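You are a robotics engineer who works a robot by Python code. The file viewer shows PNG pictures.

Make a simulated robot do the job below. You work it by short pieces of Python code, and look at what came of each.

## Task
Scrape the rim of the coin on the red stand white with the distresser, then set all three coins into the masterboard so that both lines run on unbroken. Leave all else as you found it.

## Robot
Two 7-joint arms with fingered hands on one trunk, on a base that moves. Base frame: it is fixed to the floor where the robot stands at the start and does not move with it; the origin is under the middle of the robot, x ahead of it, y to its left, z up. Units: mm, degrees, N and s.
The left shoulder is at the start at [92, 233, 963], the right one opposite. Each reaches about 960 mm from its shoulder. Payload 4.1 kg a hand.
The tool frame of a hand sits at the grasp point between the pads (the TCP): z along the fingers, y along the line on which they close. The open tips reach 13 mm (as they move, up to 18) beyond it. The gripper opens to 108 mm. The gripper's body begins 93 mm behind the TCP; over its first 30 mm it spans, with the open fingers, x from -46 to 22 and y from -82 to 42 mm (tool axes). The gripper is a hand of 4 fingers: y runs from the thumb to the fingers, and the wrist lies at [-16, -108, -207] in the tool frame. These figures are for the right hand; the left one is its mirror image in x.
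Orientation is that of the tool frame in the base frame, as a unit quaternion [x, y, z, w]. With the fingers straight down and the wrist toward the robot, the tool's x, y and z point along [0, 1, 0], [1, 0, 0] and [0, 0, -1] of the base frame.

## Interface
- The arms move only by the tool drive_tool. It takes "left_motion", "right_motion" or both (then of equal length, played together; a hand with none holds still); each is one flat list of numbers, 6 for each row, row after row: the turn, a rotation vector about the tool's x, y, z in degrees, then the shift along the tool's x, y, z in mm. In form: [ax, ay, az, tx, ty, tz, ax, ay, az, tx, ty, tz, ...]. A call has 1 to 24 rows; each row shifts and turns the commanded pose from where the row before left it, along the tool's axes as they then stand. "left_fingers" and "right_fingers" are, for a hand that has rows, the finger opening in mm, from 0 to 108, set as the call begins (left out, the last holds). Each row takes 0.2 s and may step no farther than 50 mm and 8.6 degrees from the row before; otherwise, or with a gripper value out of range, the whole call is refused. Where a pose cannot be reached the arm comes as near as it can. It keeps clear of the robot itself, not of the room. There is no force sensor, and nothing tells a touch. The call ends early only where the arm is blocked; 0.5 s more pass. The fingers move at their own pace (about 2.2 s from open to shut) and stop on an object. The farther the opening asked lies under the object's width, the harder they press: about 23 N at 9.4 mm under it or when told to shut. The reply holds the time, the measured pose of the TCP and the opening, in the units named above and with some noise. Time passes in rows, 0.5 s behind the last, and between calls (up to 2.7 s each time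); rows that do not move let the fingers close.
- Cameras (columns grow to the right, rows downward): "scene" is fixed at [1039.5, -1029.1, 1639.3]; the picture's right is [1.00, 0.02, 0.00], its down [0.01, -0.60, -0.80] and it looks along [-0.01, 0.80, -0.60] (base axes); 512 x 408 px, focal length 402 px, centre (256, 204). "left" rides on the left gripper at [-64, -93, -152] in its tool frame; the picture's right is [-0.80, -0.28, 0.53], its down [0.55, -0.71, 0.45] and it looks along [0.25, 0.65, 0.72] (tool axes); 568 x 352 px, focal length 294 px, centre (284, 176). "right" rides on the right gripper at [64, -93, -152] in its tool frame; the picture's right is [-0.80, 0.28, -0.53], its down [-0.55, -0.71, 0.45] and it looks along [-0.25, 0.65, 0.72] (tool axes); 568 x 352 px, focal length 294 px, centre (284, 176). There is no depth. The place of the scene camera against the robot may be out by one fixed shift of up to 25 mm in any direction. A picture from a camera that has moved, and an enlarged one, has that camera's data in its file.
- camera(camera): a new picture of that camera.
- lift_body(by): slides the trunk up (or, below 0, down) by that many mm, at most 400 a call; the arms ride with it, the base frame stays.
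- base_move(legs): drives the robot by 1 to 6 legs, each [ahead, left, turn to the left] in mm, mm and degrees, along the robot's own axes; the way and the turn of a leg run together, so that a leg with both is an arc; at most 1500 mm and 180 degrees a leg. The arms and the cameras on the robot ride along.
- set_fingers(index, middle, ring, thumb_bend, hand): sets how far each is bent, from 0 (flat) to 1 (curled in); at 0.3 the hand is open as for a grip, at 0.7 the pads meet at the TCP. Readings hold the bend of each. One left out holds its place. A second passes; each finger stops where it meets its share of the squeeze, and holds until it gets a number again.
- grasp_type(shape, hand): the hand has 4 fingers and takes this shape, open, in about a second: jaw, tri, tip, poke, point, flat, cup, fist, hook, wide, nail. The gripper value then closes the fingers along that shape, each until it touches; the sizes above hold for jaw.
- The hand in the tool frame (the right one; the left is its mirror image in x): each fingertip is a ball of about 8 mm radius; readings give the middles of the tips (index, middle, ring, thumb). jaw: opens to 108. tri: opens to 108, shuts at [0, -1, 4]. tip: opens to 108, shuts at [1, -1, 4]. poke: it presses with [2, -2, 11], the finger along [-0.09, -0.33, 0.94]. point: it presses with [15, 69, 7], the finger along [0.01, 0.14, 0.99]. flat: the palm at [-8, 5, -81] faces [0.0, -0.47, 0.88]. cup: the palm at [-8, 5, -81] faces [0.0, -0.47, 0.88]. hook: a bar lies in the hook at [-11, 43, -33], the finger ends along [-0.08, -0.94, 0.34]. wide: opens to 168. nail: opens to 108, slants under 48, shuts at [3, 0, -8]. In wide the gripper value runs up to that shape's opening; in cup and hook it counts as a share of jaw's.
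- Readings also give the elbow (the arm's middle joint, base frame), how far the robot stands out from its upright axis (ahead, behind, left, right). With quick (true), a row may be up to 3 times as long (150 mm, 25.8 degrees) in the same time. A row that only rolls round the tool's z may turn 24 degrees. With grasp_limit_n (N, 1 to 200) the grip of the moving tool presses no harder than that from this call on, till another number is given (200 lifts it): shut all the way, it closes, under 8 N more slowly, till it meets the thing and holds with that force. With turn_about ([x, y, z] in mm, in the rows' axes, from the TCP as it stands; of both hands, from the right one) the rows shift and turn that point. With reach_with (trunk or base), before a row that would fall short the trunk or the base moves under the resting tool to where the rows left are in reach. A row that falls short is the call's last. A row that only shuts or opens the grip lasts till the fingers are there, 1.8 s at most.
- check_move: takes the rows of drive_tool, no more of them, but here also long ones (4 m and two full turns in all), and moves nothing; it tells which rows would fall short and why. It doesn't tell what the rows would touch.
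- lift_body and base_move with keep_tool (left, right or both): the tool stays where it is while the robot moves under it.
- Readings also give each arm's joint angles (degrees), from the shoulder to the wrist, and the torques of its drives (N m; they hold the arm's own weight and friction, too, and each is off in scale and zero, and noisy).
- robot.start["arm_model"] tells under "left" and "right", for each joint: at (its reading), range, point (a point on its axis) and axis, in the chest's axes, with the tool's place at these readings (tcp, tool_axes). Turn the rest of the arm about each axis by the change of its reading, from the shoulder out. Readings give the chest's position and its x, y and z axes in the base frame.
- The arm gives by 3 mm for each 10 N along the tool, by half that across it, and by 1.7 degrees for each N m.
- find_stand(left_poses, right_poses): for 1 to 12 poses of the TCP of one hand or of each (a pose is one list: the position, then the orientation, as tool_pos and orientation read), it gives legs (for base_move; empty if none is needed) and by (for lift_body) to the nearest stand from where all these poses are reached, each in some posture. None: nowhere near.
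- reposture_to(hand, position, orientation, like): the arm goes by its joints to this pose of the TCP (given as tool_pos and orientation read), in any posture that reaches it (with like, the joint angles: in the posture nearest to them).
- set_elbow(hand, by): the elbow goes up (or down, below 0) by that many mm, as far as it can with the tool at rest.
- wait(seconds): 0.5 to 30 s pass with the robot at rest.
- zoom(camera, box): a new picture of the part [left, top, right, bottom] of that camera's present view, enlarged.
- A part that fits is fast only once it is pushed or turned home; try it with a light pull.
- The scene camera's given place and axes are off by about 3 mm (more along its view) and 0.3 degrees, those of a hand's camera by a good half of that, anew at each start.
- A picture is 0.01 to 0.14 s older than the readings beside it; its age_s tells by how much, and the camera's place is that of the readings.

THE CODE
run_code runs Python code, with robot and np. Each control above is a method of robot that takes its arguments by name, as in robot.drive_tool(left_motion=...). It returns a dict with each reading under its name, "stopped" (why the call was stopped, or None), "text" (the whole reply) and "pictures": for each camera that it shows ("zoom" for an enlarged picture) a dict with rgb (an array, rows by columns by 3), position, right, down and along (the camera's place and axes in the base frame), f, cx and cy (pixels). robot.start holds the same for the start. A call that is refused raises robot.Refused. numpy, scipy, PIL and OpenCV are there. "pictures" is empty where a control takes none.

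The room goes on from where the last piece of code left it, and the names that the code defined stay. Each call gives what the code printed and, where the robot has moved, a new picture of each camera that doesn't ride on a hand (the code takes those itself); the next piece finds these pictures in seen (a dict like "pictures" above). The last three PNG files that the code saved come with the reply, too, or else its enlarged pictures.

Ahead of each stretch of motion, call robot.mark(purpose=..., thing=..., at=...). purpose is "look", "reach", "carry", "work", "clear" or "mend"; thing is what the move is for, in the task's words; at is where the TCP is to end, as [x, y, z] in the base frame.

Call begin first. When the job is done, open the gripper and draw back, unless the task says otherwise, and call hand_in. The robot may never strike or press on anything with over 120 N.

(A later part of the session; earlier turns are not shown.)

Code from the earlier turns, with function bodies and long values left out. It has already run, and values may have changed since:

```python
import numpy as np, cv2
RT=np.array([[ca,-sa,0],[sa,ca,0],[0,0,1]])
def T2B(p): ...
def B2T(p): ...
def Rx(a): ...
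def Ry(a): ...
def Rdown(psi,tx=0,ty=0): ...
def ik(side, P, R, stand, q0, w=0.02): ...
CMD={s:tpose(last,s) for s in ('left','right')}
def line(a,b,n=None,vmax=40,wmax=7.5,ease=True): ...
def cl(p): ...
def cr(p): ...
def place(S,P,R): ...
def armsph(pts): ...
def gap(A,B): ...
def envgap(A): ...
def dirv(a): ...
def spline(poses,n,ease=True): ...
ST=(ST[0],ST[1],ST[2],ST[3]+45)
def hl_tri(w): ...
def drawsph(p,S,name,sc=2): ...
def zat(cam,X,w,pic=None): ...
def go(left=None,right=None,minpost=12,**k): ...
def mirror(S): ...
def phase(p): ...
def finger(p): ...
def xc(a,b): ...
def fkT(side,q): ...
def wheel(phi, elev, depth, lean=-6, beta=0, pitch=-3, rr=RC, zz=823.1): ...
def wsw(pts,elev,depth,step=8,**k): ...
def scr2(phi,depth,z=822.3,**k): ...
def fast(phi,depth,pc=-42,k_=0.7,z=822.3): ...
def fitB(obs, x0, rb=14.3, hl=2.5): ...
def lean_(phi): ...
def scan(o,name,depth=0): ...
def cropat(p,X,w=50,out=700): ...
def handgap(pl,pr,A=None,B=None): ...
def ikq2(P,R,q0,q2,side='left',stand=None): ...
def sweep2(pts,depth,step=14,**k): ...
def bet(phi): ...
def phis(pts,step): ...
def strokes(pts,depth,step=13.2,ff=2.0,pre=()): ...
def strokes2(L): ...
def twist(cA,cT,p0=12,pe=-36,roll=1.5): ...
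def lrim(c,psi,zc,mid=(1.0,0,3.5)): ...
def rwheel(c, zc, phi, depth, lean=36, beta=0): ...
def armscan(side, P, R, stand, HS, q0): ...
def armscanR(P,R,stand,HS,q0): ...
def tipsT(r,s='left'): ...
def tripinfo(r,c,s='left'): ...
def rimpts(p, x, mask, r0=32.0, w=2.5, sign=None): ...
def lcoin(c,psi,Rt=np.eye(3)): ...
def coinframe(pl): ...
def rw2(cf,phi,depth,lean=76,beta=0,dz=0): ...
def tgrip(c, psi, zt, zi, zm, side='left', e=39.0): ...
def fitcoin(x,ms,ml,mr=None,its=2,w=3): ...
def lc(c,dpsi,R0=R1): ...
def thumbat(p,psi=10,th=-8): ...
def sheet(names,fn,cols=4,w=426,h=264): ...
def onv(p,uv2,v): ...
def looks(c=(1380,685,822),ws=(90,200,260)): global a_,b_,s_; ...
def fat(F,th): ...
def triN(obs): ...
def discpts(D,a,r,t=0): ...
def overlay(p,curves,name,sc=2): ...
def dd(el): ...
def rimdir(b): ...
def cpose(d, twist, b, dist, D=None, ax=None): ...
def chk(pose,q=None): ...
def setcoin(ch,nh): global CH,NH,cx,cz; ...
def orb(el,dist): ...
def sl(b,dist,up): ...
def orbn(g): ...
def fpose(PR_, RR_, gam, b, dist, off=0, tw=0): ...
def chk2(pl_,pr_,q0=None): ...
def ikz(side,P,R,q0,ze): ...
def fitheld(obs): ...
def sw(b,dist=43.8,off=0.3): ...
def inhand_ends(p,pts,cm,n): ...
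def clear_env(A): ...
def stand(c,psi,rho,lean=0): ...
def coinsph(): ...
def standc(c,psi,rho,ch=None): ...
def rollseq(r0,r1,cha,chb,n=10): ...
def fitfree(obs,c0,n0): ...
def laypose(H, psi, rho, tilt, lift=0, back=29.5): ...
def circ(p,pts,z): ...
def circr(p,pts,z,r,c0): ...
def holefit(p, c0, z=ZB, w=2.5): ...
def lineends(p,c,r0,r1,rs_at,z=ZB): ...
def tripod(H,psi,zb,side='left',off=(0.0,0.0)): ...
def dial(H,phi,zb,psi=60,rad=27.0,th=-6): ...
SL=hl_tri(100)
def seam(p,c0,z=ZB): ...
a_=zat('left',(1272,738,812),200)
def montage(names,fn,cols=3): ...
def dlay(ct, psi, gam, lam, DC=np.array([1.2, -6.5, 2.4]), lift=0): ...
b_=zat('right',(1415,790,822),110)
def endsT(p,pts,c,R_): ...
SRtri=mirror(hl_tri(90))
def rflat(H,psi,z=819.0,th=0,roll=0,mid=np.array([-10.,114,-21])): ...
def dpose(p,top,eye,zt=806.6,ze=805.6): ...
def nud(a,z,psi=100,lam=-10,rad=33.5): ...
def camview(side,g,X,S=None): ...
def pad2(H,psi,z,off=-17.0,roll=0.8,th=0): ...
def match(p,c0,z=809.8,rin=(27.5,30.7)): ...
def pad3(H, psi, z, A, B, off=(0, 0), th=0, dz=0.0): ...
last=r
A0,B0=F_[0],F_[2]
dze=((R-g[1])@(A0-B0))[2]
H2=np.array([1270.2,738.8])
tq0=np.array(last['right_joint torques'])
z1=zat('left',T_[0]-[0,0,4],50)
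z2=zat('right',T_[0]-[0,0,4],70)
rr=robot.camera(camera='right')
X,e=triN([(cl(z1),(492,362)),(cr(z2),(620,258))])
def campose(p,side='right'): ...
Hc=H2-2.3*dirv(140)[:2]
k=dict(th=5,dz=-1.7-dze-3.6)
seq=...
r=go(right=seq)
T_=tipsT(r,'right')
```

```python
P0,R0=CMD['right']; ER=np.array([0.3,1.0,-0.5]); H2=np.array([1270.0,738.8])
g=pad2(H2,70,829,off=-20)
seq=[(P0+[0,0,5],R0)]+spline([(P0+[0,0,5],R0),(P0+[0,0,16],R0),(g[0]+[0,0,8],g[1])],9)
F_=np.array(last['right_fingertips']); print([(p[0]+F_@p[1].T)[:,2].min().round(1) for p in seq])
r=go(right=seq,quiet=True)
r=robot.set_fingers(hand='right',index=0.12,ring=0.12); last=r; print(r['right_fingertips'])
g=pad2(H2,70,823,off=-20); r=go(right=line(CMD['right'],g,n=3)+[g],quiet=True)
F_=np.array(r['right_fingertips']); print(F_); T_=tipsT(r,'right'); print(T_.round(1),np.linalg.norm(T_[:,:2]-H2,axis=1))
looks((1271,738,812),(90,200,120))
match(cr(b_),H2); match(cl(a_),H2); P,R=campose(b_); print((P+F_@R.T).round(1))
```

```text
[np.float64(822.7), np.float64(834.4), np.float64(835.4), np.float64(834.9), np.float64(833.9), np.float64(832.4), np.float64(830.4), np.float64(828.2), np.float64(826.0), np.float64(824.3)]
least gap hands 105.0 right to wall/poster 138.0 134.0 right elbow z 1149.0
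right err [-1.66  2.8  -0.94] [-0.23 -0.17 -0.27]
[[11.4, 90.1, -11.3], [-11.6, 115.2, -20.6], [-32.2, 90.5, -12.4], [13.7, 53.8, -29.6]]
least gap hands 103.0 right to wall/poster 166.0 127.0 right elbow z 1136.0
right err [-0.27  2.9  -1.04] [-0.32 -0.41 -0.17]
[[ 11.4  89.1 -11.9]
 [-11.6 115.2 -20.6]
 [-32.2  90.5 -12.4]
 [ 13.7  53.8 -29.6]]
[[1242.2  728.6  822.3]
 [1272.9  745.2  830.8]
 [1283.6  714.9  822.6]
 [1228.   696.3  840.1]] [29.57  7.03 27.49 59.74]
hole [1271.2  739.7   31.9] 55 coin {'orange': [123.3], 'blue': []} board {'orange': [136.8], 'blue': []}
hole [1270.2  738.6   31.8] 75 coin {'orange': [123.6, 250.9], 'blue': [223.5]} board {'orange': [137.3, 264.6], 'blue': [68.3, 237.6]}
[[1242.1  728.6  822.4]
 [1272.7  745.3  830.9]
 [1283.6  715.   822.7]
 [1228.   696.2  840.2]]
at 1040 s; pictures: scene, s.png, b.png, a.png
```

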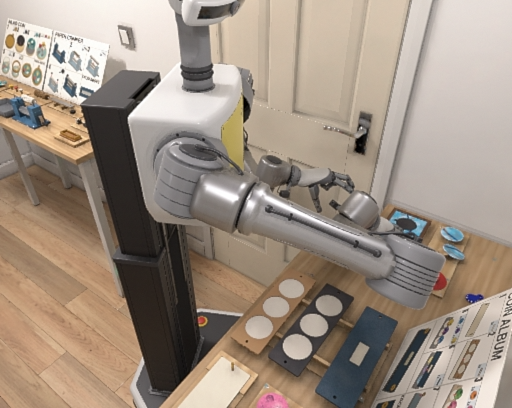

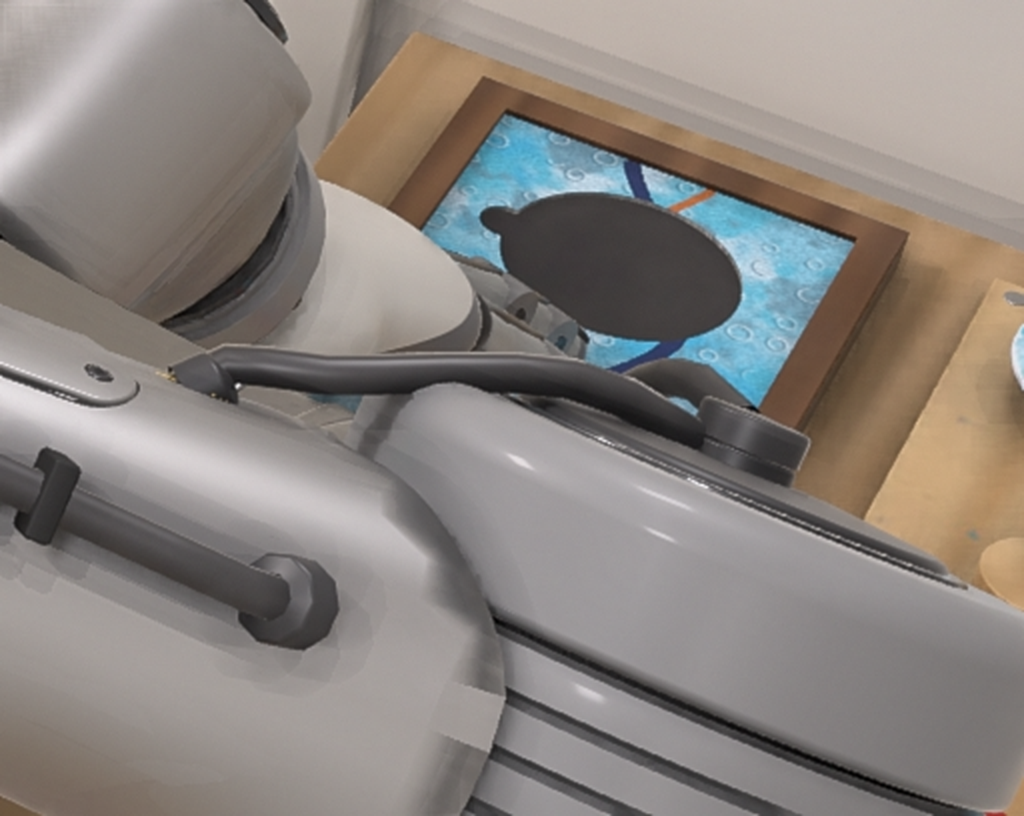

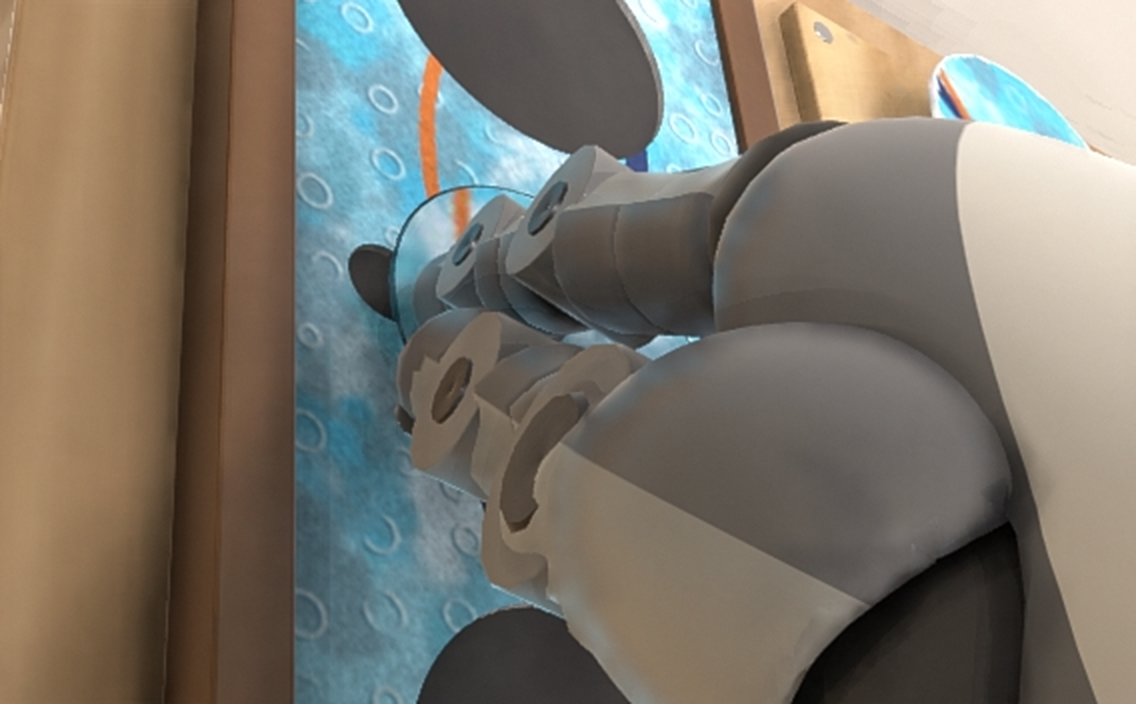

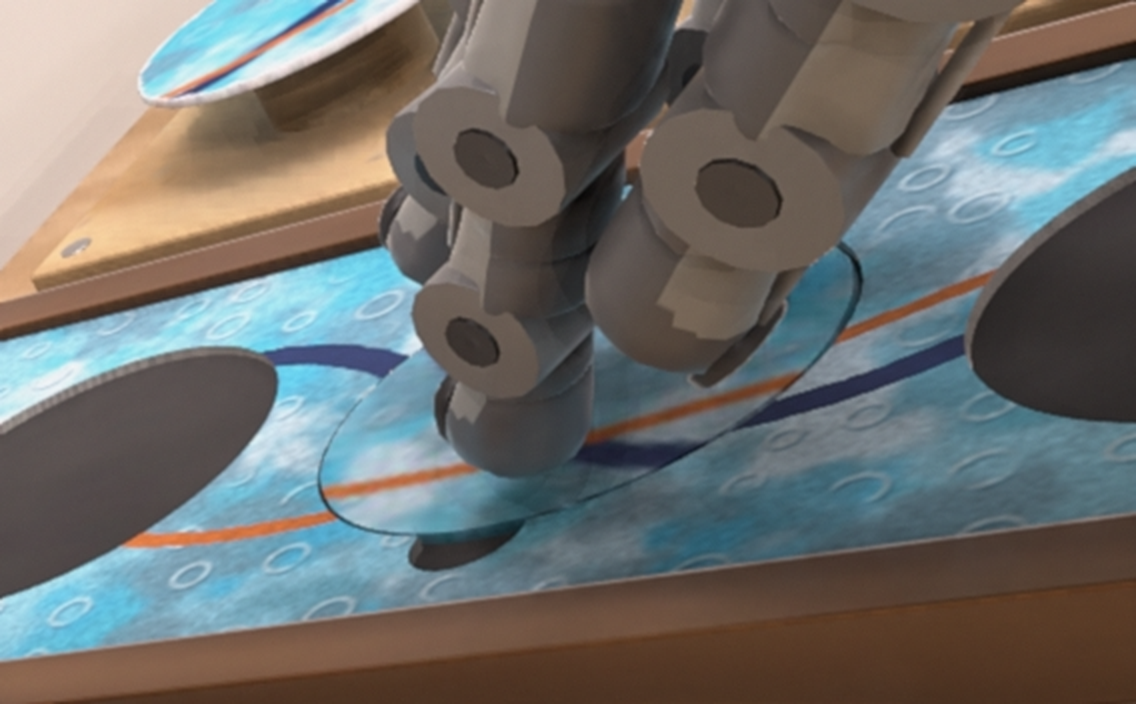

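```python
PM=(F_[0]+F_[2])/2; g=CMD['right']; ER=(P+R@PM)-(g[0]+g[1]@PM); print(ER); tq0=np.array(last['right_joint torques'])
H2=np.array([1270.2,738.8])
def pad4(H,psi,z,off,lead=0,roll=0.8):
    p=pad2(H,psi,z,off=off,roll=roll); return p[0]+lead*dirv(psi-90),p[1]
seq=[pad4(H2,70,z,o) for z,o in ((819.5,-19.8),(817.3,-20.8),(815.6,-22.3))]+[pad4(H2,p,815.6,-22.5,l) for p,l in ((71,0.5),(73,1),(76,1.2),(79,1.2),(81.5,1.2),(83,1.2),(83,1.2))]
robot.mark(purpose='work',thing='turn the coin in the middle hole till both lines meet',at=list(T2B(seq[-1][0])))
r=go(right=seq); F_=np.array(r['right_fingertips']); T_=tipsT(r,'right'); print(F_,T_.round(1),np.array(r['right_joint torques'])-tq0, np.linalg.norm(T_[:,:2]-H2,axis=1))
looks((1271,738,812),(90,200,120))
match(cr(b_),H2); match(cl(a_),H2); P,R=campose(b_); print((P+F_@R.T).round(1))
```

```text
[-0.18  2.86 -1.11]
least gap hands 102.0 right to wall/poster 168.0 125.0 right elbow z 1133.0
{'time': 1042.2, 'stopped': None}
left T [1068.72  707.69  877.6 ] psi 45.3 z [ 44.5  32.  -83.6] w 101.8 q [-14.  46. -55. 138. -56. -77.  88.] elbow [614. 754. 950.]
right T [1247.3   627.06  803.8 ] psi 82.7 z [  -1.2   -0.9 -100. ] w 28.6 q [  76.   29. -109.  109.   22.  -40.   78.] elbow [1393.  242. 1161.]
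right err [-0.1   1.44 -0.91] [-0.62 -0.1  -0.33]
[[ 12.7  94.8 -15.9]
 [-11.6 115.2 -20.6]
 [-32.8  91.8 -14.1]
 [ 13.7  53.8 -29.6]] [[1247.   722.8  818.8]
 [1273.8  740.   823. ]
 [1291.7  714.   816.6]
 [1240.9  682.4  833. ]] [ 0.38  1.32 -0.11 -0.46  0.39 -0.02  0.03] [28.16  3.76 32.8  63.51]
hole [1269.7  736.3   31.9] 56 coin {'orange': [126.8], 'blue': []} board {'orange': [136.2], 'blue': []}
hole [1269.2  738.5   31.4] 57 coin {'orange': [127.4, 254.1], 'blue': [57.5, 226.8]} board {'orange': [136.6, 266.2], 'blue': [68.2, 238.5]}
[[1245.7  720.8  819.1]
 [1272.4  738.1  823.4]
 [1290.5  712.2  816.8]
 [1239.9  680.3  833.1]]
at 1042 s; pictures: scene, s.png, b.png, a.png
```

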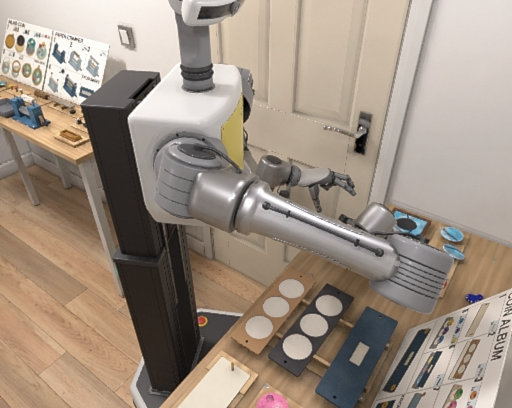

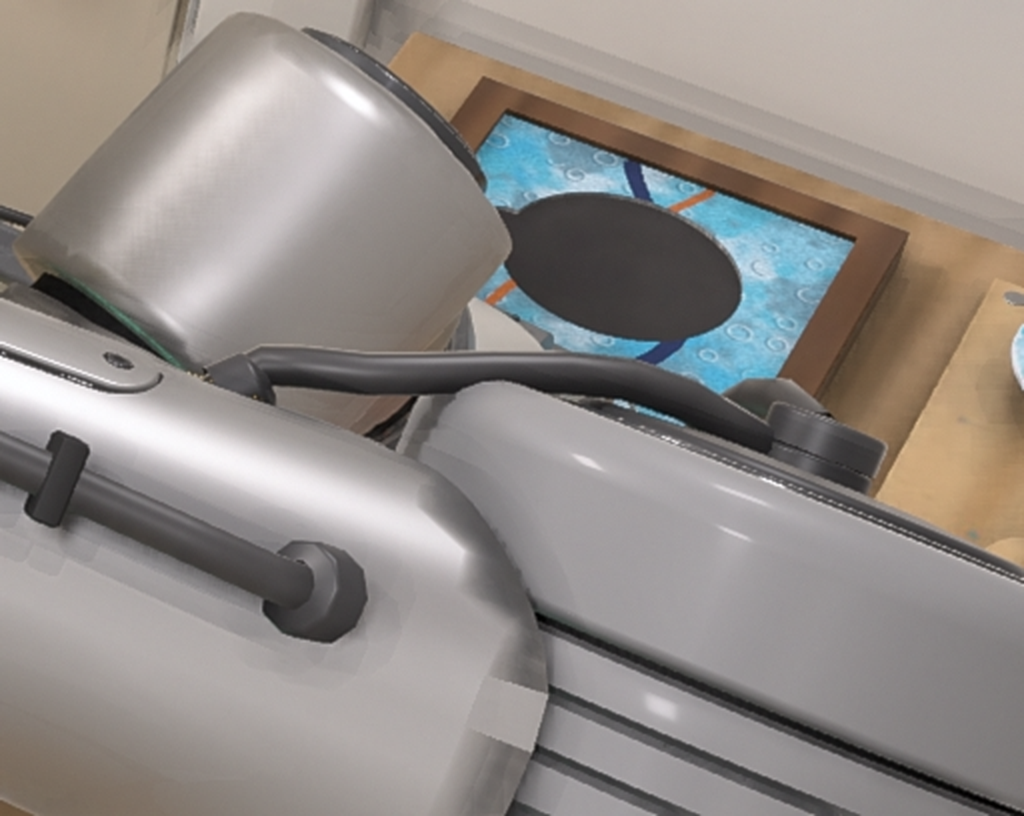

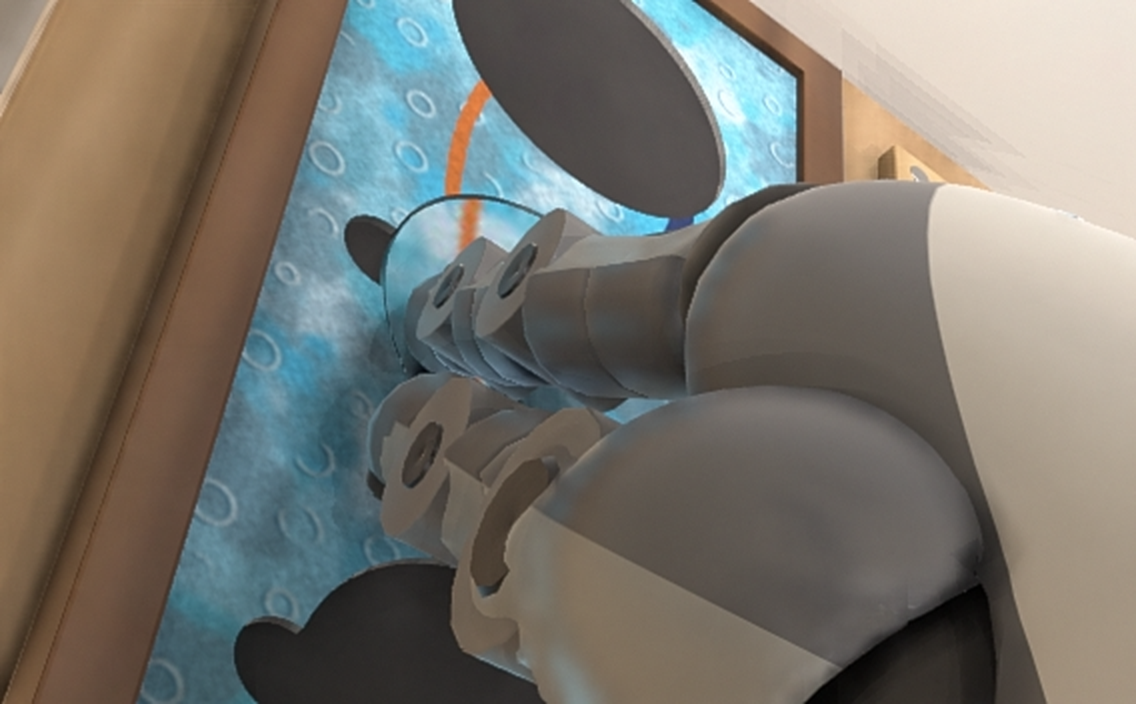

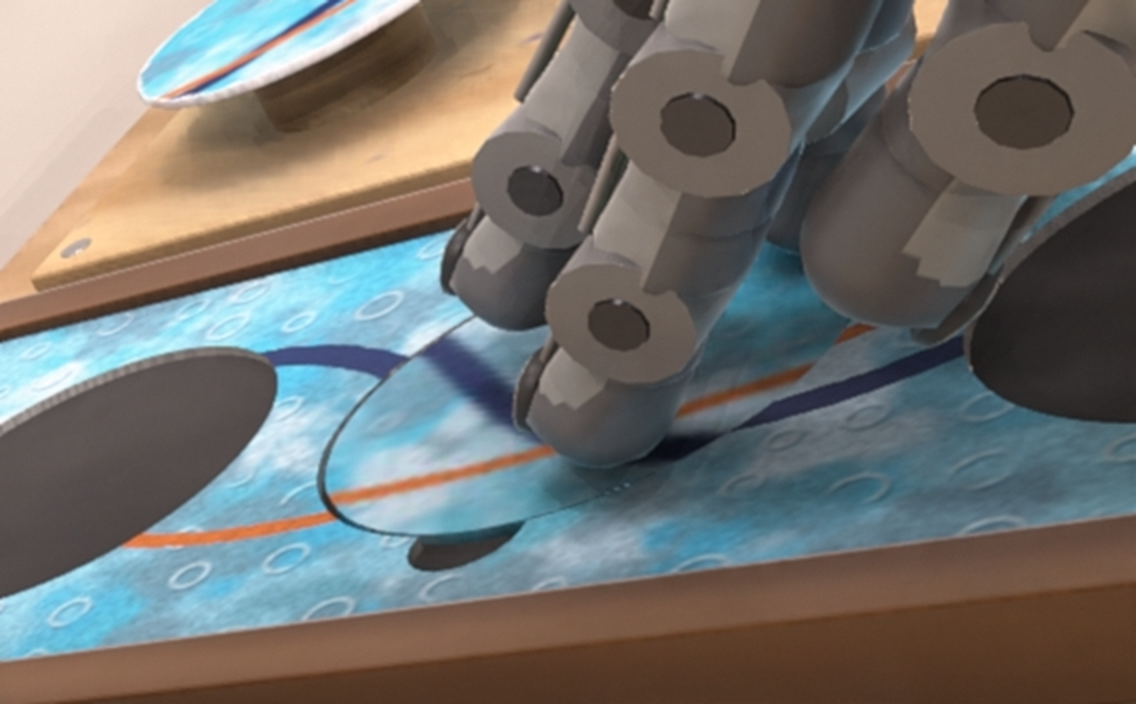

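```python
seq=[pad4(H2,p,815.6,o,l,roll=-0.3) for p,o,l in ((83.5,-21,0.6),(84.5,-19.8,0.2))]+[pad4(H2,p,815.6,-19.5,0.2,roll=-0.3) for p in np.linspace(86,103,12)]
r=go(right=seq); F_=np.array(r['right_fingertips']); T_=tipsT(r,'right'); print(F_,T_.round(1),np.array(r['right_joint torques'])-tq0, np.linalg.norm(T_[:,:2]-H2,axis=1))
looks((1271,738,812),(90,200,120))
match(cr(b_),H2); match(cl(a_),H2); P,R=campose(b_); T_=P+F_@R.T; print(T_.round(1), np.linalg.norm(T_[:,:2]-H2,axis=1))
```

```text
least gap hands 125.0 right to wall/poster 164.0 128.0 right elbow z 1161.0
{'time': 1045.5, 'stopped': None}
left T [1068.64  707.64  877.7 ] psi 45.3 z [ 44.5  32.  -83.6] w 101.8 q [-14.  46. -55. 139. -56. -78.  88.] elbow [612. 754. 949.]
right T [1285.89  628.1   806.2 ] psi 102.8 z [   0.9    0.4 -100. ] w 24.9 q [  85.   29. -118.  101.   28.  -14.   62.] elbow [1391.  259. 1216.]
right err [0.8  0.94 1.69] [ 0.16 -0.23 -0.18]
[[ 12.8  87.8 -11.3]
 [-11.6 115.2 -20.6]
 [-32.3  90.1 -13.1]
 [ 14.6  53.1 -29.1]] [[1253.8  710.8  817.5]
 [1271.4  742.9  827.1]
 [1297.3  723.1  819.8]
 [1259.6  676.5  835.3]] [ 0.48  4.34 -2.2  -2.08  0.96 -0.12 -0.14] [32.42  4.31 31.3  63.17]
hole [1270.3  736.3   32.4] 50 coin {'orange': [133.8], 'blue': []} board {'orange': [137.7], 'blue': []}
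hole [1269.9  738.2   31.8] 66 coin {'orange': [133.6], 'blue': [64.8]} board {'orange': [137.3, 264.6], 'blue': [68.9]}
[[1253.   710.9  815.3]
 [1270.5  743.1  824.8]
 [1296.4  723.3  817.5]
 [1258.9  676.7  833.1]] [32.74  4.34 30.42 63.11]
at 1045 s; pictures: scene, s.png, b.png, a.png
```

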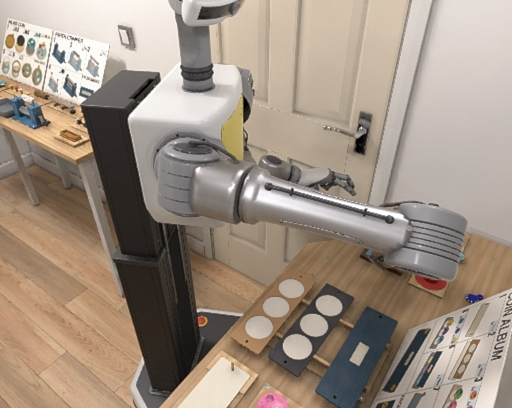

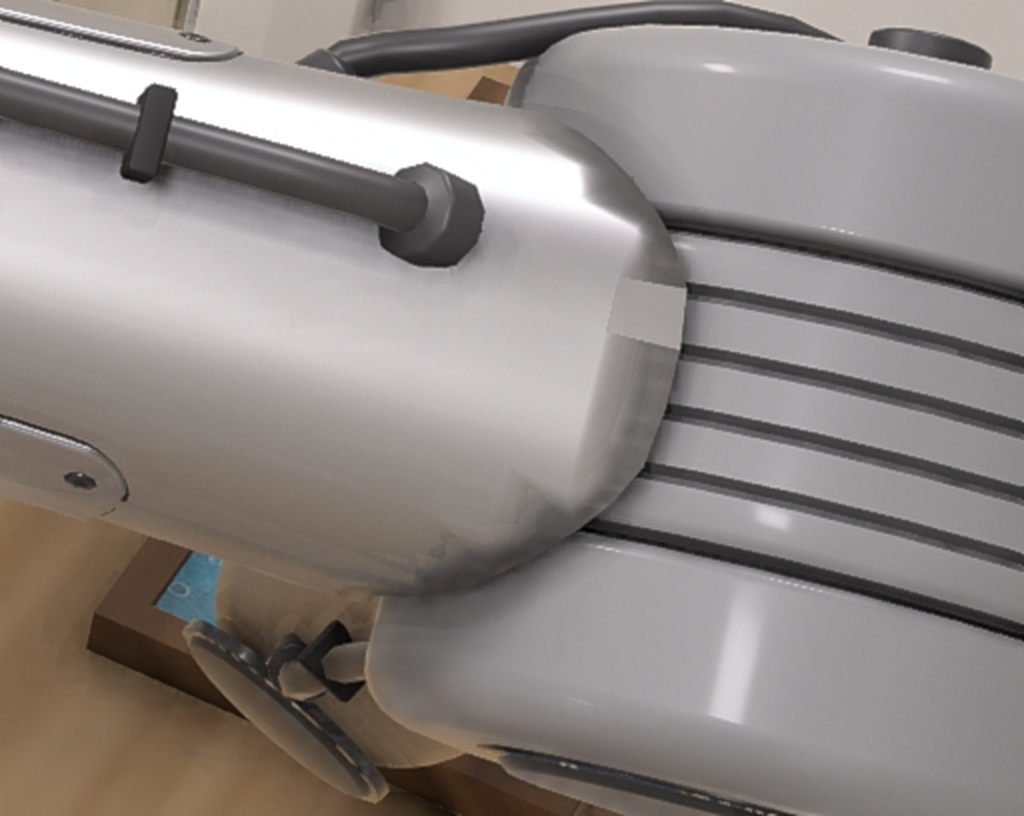

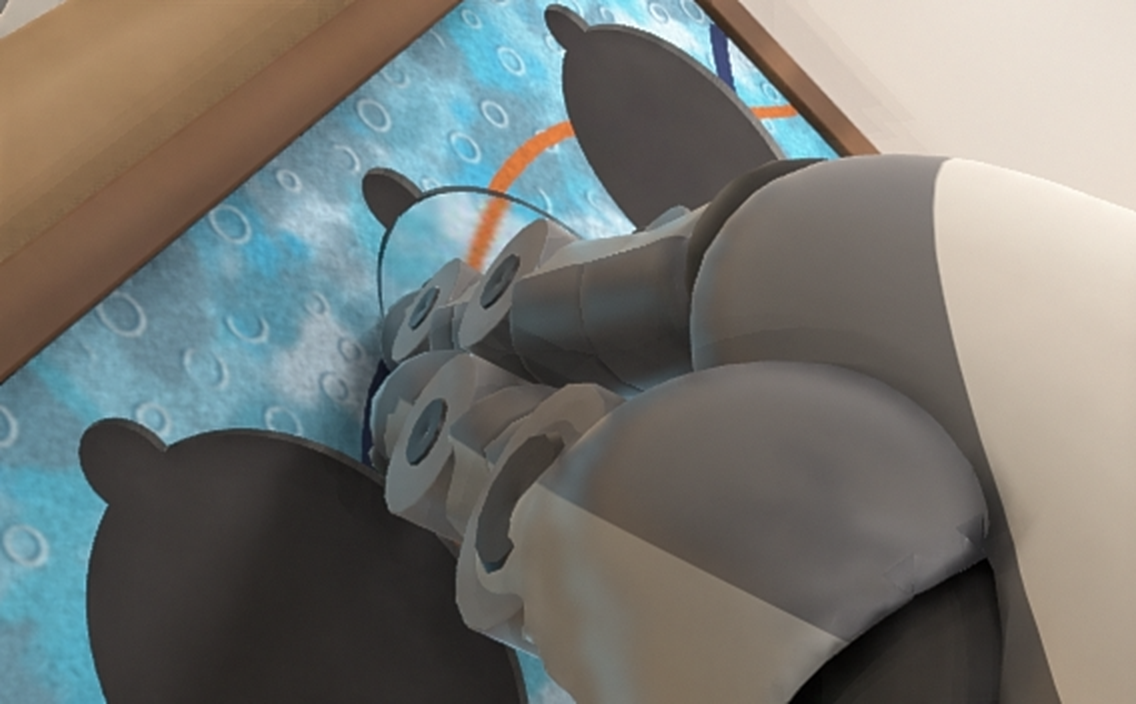

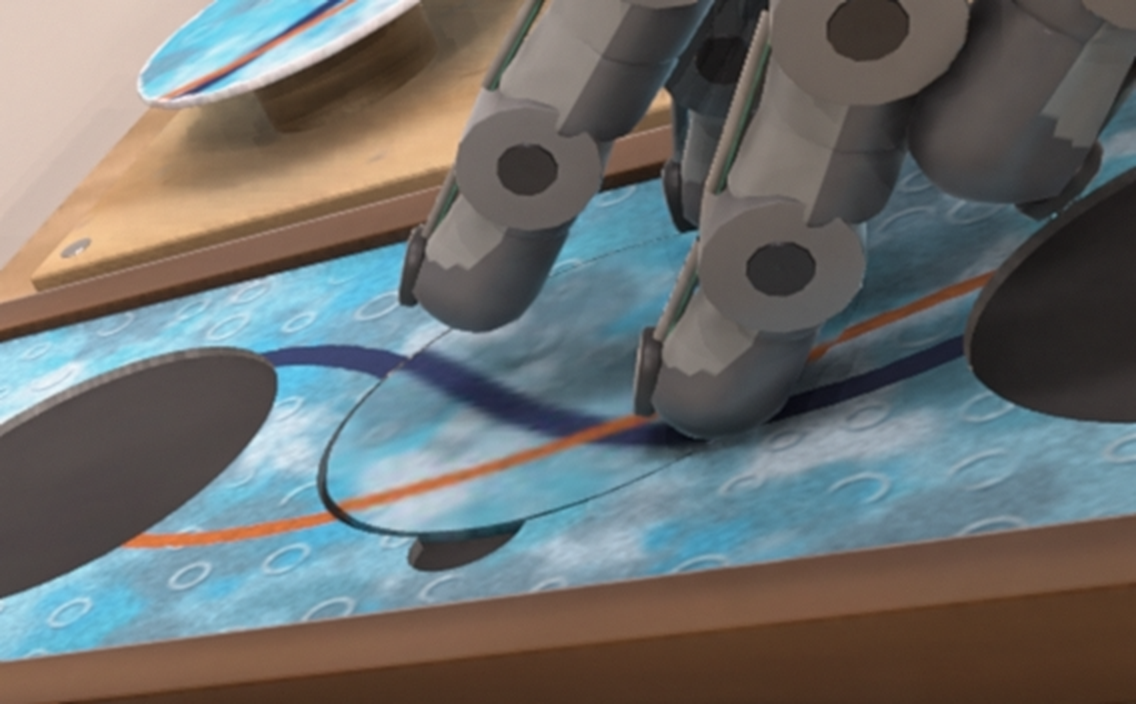

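```python
seq=[pad4(H2,p,815.9,o,l,roll=-0.3) for p,o,l in zip(np.linspace(104,111,7),np.linspace(-19,-18,7),np.linspace(0.6,1.4,7))]
r=go(right=seq); F_=np.array(r['right_fingertips']); T_=tipsT(r,'right'); print(F_,T_.round(1),np.array(r['right_joint torques'])-tq0, np.linalg.norm(T_[:,:2]-H2,axis=1))
looks((1271,738,812),(90,200,120))
match(cr(b_),H2); match(cl(a_),H2); P,R=campose(b_); T_=P+F_@R.T; print(T_.round(1), np.linalg.norm(T_[:,:2]-H2,axis=1))
```

```text
least gap hands 139.0 right to wall/poster 165.0 112.0 right elbow z 1219.0
{'time': 1047.4, 'stopped': None}
left T [1068.83  707.89  877.6 ] psi 45.3 z [ 44.5  32.  -83.6] w 101.8 q [-14.  46. -55. 139. -56. -78.  88.] elbow [614. 755. 947.]
right T [1301.8   632.85  805.  ] psi 111.1 z [   1.3   -0.2 -100. ] w 26.6 q [  90.   26. -125.   95.   31.   -2.   58.] elbow [1385.  282. 1243.]
right err [1.14 0.75 0.19] [-0.25 -0.44  0.06]
[[  9.3  91.3 -14.1]
 [-11.6 115.2 -20.6]
 [-32.2  90.4 -12.1]
 [ 13.9  54.1 -29.7]] [[1260.1  714.7  818.4]
 [1271.   744.6  824.9]
 [1299.2  728.8  816.8]
 [1269.   678.4  834.2]] [ 3.11  3.96 -1.4  -3.31  1.13  0.14 -0.03] [26.07  5.83 30.69 60.4 ]
hole [1270.8  738.5   32.4] 57 coin {'orange': [136.2], 'blue': [236.2]} board {'orange': [137.6], 'blue': [236.3]}
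hole [1270.4  738.6   31.8] 91 coin {'orange': [135.5, 263.8], 'blue': [67.1, 236.9]} board {'orange': [137.4, 264.2], 'blue': [68.7, 237.1]}
[[1260.2  714.2  818.6]
 [1271.   744.   825.2]
 [1299.3  728.3  817.1]
 [1269.2  677.9  834.5]] [26.56  5.3  30.91 60.91]
at 1047 s; pictures: scene, s.png, b.png, a.png
```

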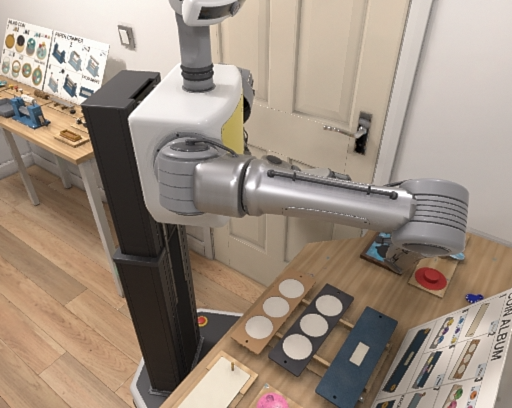

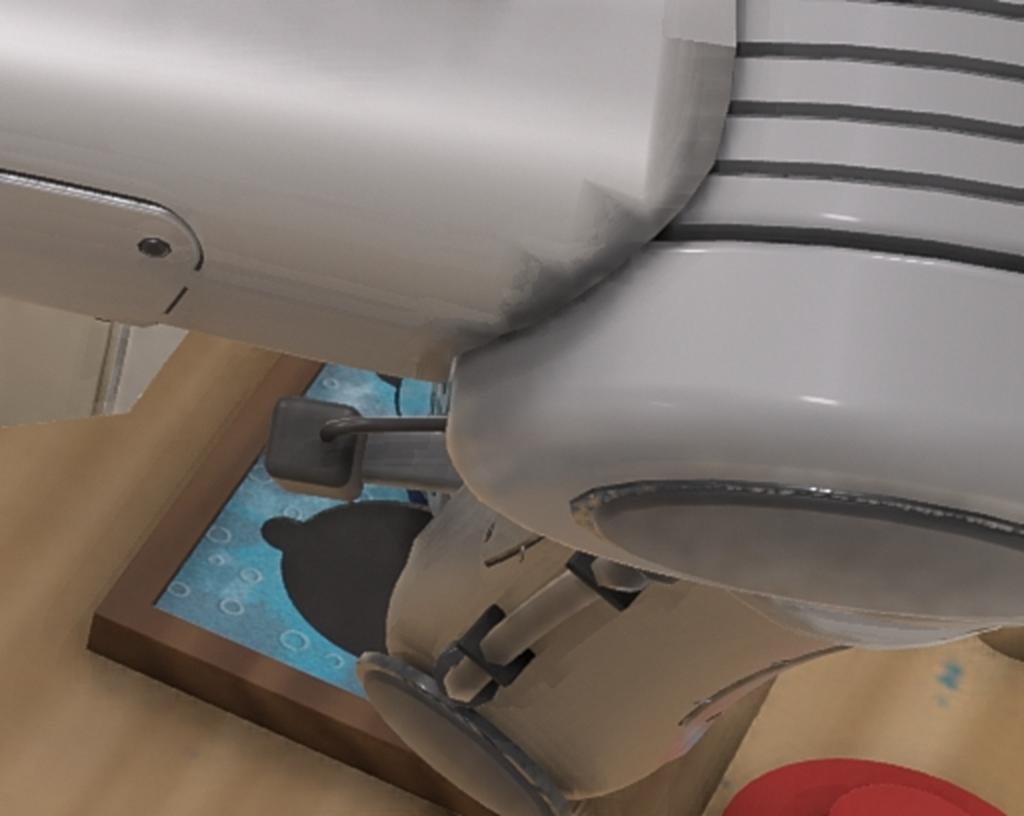

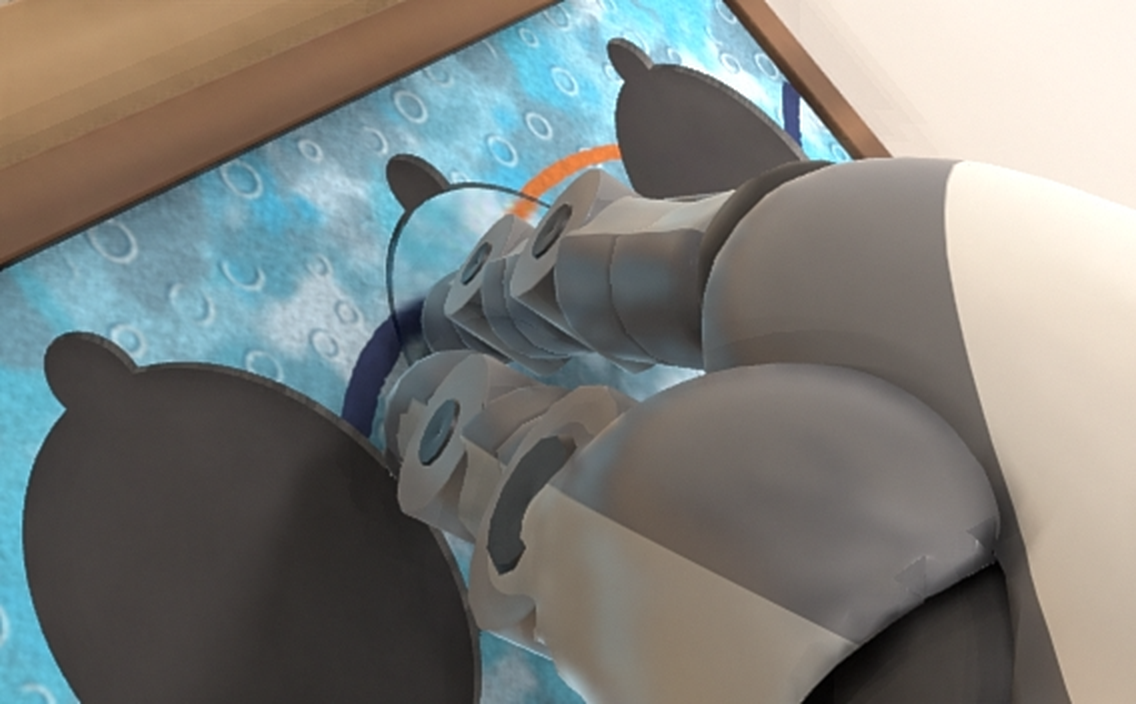

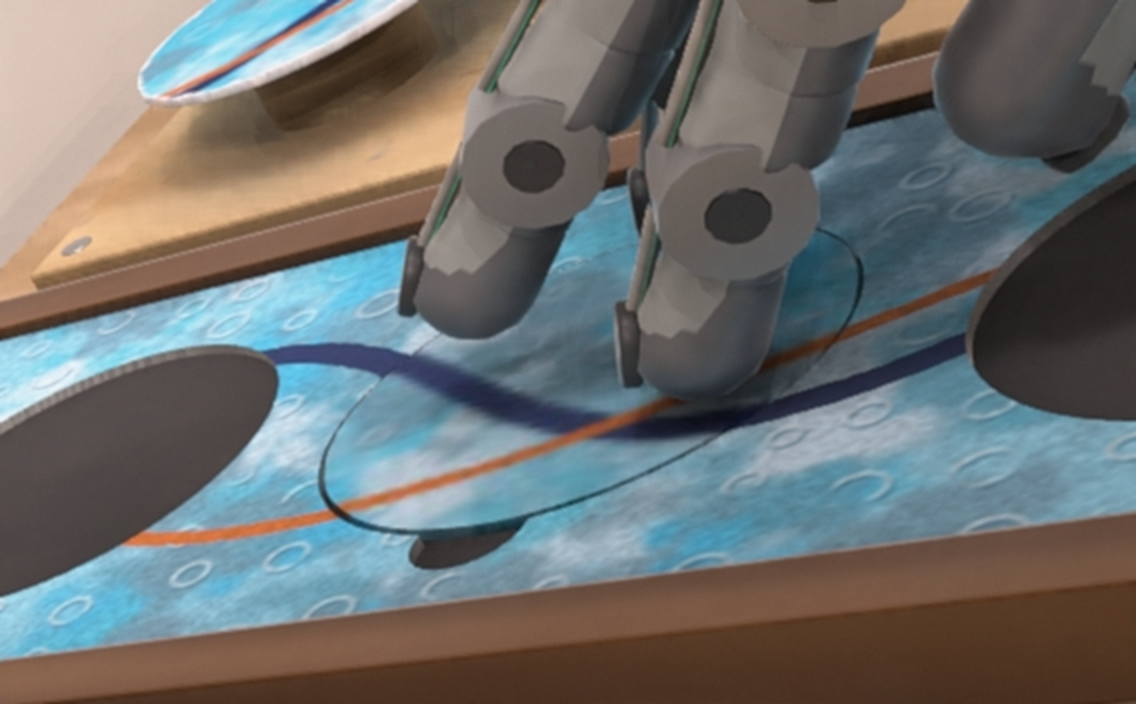

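```python
THr=np.array([-4.6,-42.5,3.0])   # right thumb tip in tri at opening 70 (to be read)
def rthumb(p,psi,th): R_=Rdown(psi)@Rx(th); return np.array(p,float)-R_@THr,R_
def rlay(H,psi,gam,tilt=12,lift=0,back=29.5,ch=np.array([-3.,0.5,6.]),nh=np.array([0,1.,0]),zf=808.6):
    # coin standing on its rim at the thumb-side edge of the hole, leaning toward azimuth psi; gam rolls the hand, index side down
    y=dirv(psi); Z=np.array([0,0,1.]); t=np.radians(tilt); g=np.radians(gam)
    up=y*np.sin(t)+Z*np.cos(t); n=y*np.cos(t)-Z*np.sin(t); e=dirv(psi+90)
    x=e*np.cos(g)-up*np.sin(g); W=np.c_[x,n,np.cross(x,n)]
    nh=np.array(nh,float)/np.linalg.norm(nh); xh=np.array([1.,0,0]); xh-=nh*(xh@nh); xh/=np.linalg.norm(xh)
    R_=W@np.c_[xh,nh,np.cross(xh,nh)].T; c=np.r_[np.array(H)[:2],zf+lift]-back*y+32.1*up
    return c-R_@np.array(ch),R_
def chainR(poses,q=None,st=None,n=8,S=None):
    q=np.array(last['right_joint angles']) if q is None else q; st=ST if st is None else st; a=CMD['right']; S=SRtri if S is None else S
    AL=np.vstack([place(SL,*CMD['left']),armsph(ik('left',*CMD['left'],st,np.array(last['left_joint angles']))[2])])
    for nm,g in poses:
        em=0; gm=1e3; pm=1e3; wm=1e3
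        for b in line(a,g,n=n,ease=False):
            q,e,p=ik('right',*b,st,q); A=np.vstack([place(S,*b),armsph(p)]); em=max(em,e); gm=min(gm,gap(A,AL)); w_,p_=envgap(A); pm=min(pm,p_); wm=min(wm,w_)
        print(nm,g[0].round(),'q',q.round().astype(int),'err',round(em,1),'elbow',p[3].round(),'left gap',round(gm),'wall',round(wm),'poster',round(pm)); a=g
    return q
C1=np.array([1402.3,833.]); H3=np.array([1269.6,660.7]); H1=np.array([1270.6,817.3]); SRtri=mirror(hl_tri(70))
up=(CMD['right'][0]+[0,20,60],Rdown(95))
for ps,pl,gm in [(30,168,17),(25,160,20),(35,165,25)]:
    print(ps)
    chainR([('up',up),('press',rthumb(np.r_[C1-30*dirv(ps)[:2],821],ps,-16)),('pinch',(np.r_[C1-22*dirv(ps)[:2],842],Rdown(ps))),('lift',(np.r_[C1-30*dirv(ps)[:2],880],Rdown(ps))),('mid',(np.array([1330,730,880.]),Rdown(100)@Ry(0))),('lay',rlay(H3,pl,gm)),('down',(rlay(H3,pl,gm)[0]+7*dirv(pl)-[0,0,16],rlay(H3,pl,gm)[1]))])
```

```text
30
up [1301.  652.  865.] q [  92   30 -117  103   34  -18   69] err 0.0 elbow [1392.  272. 1266.] left gap 157 wall 167 poster 118
press [1409.  842.  836.] q [  77   -5 -102   48   28  -56  103] err 0.0 elbow [1258.  425. 1115.] left gap 108 wall 36 poster 157
pinch [1383.  822.  842.] q [ 80  -3 -94  53  48 -60  89] err 0.0 elbow [1271.  425. 1139.] left gap 118 wall 38 poster 217
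lift [1376.  818.  880.] q [ 83   1 -92  61  48 -64  90] err 0.0 elbow [1290.  416. 1163.] left gap 155 wall 51 poster 219
mid [1330.  730.  880.] q [  88   22 -101   88   77  -26   20] err 0.0 elbow [1374.  314. 1231.] left gap 148 wall 60 poster 160
lay [1290.  652.  845.] q [ 83  26 -94  96 101 -42 -70] err 0.0 elbow [1385.  285. 1210.] left gap 124 wall 136 poster 144
down [1284.  653.  829.] q [ 82  25 -95  96  99 -41 -70] err 0.0 elbow [1382.  289. 1200.] left gap 124 wall 174 poster 142
25
up [1301.  652.  865.] q [  92   30 -117  103   34  -18   69] err 0.0 elbow [1392.  272. 1266.] left gap 157 wall 167 poster 118
press [1409.  841.  836.] q [  77   -8 -102   44   31  -59  105] err 0.0 elbow [1243.  436. 1113.] left gap 106 wall 40 poster 158
pinch [1382.  824.  842.] q [ 80  -5 -94  50  48 -63  91] err 0.0 elbow [1259.  434. 1136.] left gap 113 wall 42 poster 228
lift [1375.  820.  880.] q [ 83  -2 -91  58  48 -67  93] err 0.0 elbow [1279.  425. 1160.] left gap 150 wall 53 poster 228
mid [1330.  730.  880.] q [  87   22 -101   88   77  -26   19] err 0.0 elbow [1375.  313. 1229.] left gap 145 wall 61 poster 159
lay [1289.  648.  845.] q [  88   27 -103  102   92  -29  -54] err 0.0 elbow [1387.  285. 1240.] left gap 123 wall 136 poster 153
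down [1282.  651.  829.] q [  87   26 -105  101   90  -28  -53] err 0.0 elbow [1384.  291. 1229.] left gap 122 wall 172 poster 152
35
up [1301.  652.  865.] q [  92   30 -117  103   34  -18   69] err 0.0 elbow [1392.  272. 1266.] left gap 157 wall 167 poster 118
press [1408.  843.  836.] q [  77   -3 -101   51   26  -52  101] err 0.0 elbow [1271.  415. 1116.] left gap 112 wall 33 poster 155
pinch [1384.  820.  842.] q [ 80  -1 -95  55  48 -57  85] err 0.0 elbow [1282.  416. 1142.] left gap 125 wall 35 poster 205
lift [1378.  816.  880.] q [ 83   3 -93  63  48 -61  87] err 0.0 elbow [1299.  407. 1167.] left gap 156 wall 50 poster 211
mid [1330.  730.  880.] q [  88   22 -102   88   77  -25   20] err 0.0 elbow [1374.  315. 1233.] left gap 151 wall 60 poster 161
lay [1290.  650.  844.] q [  88   28 -105  103   93  -25  -63] err 0.0 elbow [1390.  278. 1242.] left gap 125 wall 136 poster 145
down [1283.  652.  828.] q [  87   27 -106  102   90  -24  -60] err 0.0 elbow [1387.  284. 1231.] left gap 127 wall 169 poster 144
at 1047 s; pictures: none, as the robot has not moved
```

```python
P0,R0=CMD['right']; up=(np.array([1310,690,872.]),Rdown(85)@Rx(-4))
seq=[(P0+[0,0,2],R0),(P0+[0,0,6],R0)]+spline([(P0+[0,0,6],R0),(P0+[0,4,24],R0),up],7)
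robot.mark(purpose='clear',thing='coin in the middle hole',at=list(T2B(up[0])))
r=go(right=seq)
robot.mark(purpose='reach',thing='coin on the far brown stand',at=list(T2B([1409,841,836])))
r=robot.grasp_type(shape='tri',hand='right'); last=r; HR20=mirror(hl_tri(100)); print(r['right_fingertips'])
looks((1271,738,812),(90,200,120))
match(cr(b_),H2); match(cl(a_),H2);
```

```text
least gap hands 133.0 right to wall/poster 107.0 113.0 right elbow z 1230.0
{'time': 1049.6, 'stopped': None}
left T [1068.74  707.83  877.6 ] psi 45.3 z [ 44.5  32.  -83.6] w 101.8 q [-14.  46. -55. 139. -56. -78.  88.] elbow [614. 755. 947.]
right T [1310.42  692.53  873.1 ] psi 84.8 z [  0.6   6.4 -99.8] w 25.3 q [  87.   28. -109.  100.   31.  -28.   74.] elbow [1391.  273. 1230.]
right err [0.42 2.53 1.1 ] [-0.34  0.01 -0.16]
[[9.7, 59.1, 4.0], [-8.7, 66.1, 5.0], [-27.3, -8.2, -55.0], [-7.6, -57.9, 3.4]]
hole [1269.9  738.1   31.9] 116 coin {'orange': [135.6, 262.6], 'blue': [66.9, 235.8]} board {'orange': [136.7, 264.4], 'blue': [68.3, 237.4]}
hole [1269.8  738.2   31.8] 106 coin {'orange': [136.1, 262.9], 'blue': [67.2, 235.8]} board {'orange': [137.0, 264.9], 'blue': [68.6, 237.7]}
at 1051 s; pictures: scene, s.png, b.png, a.png
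```

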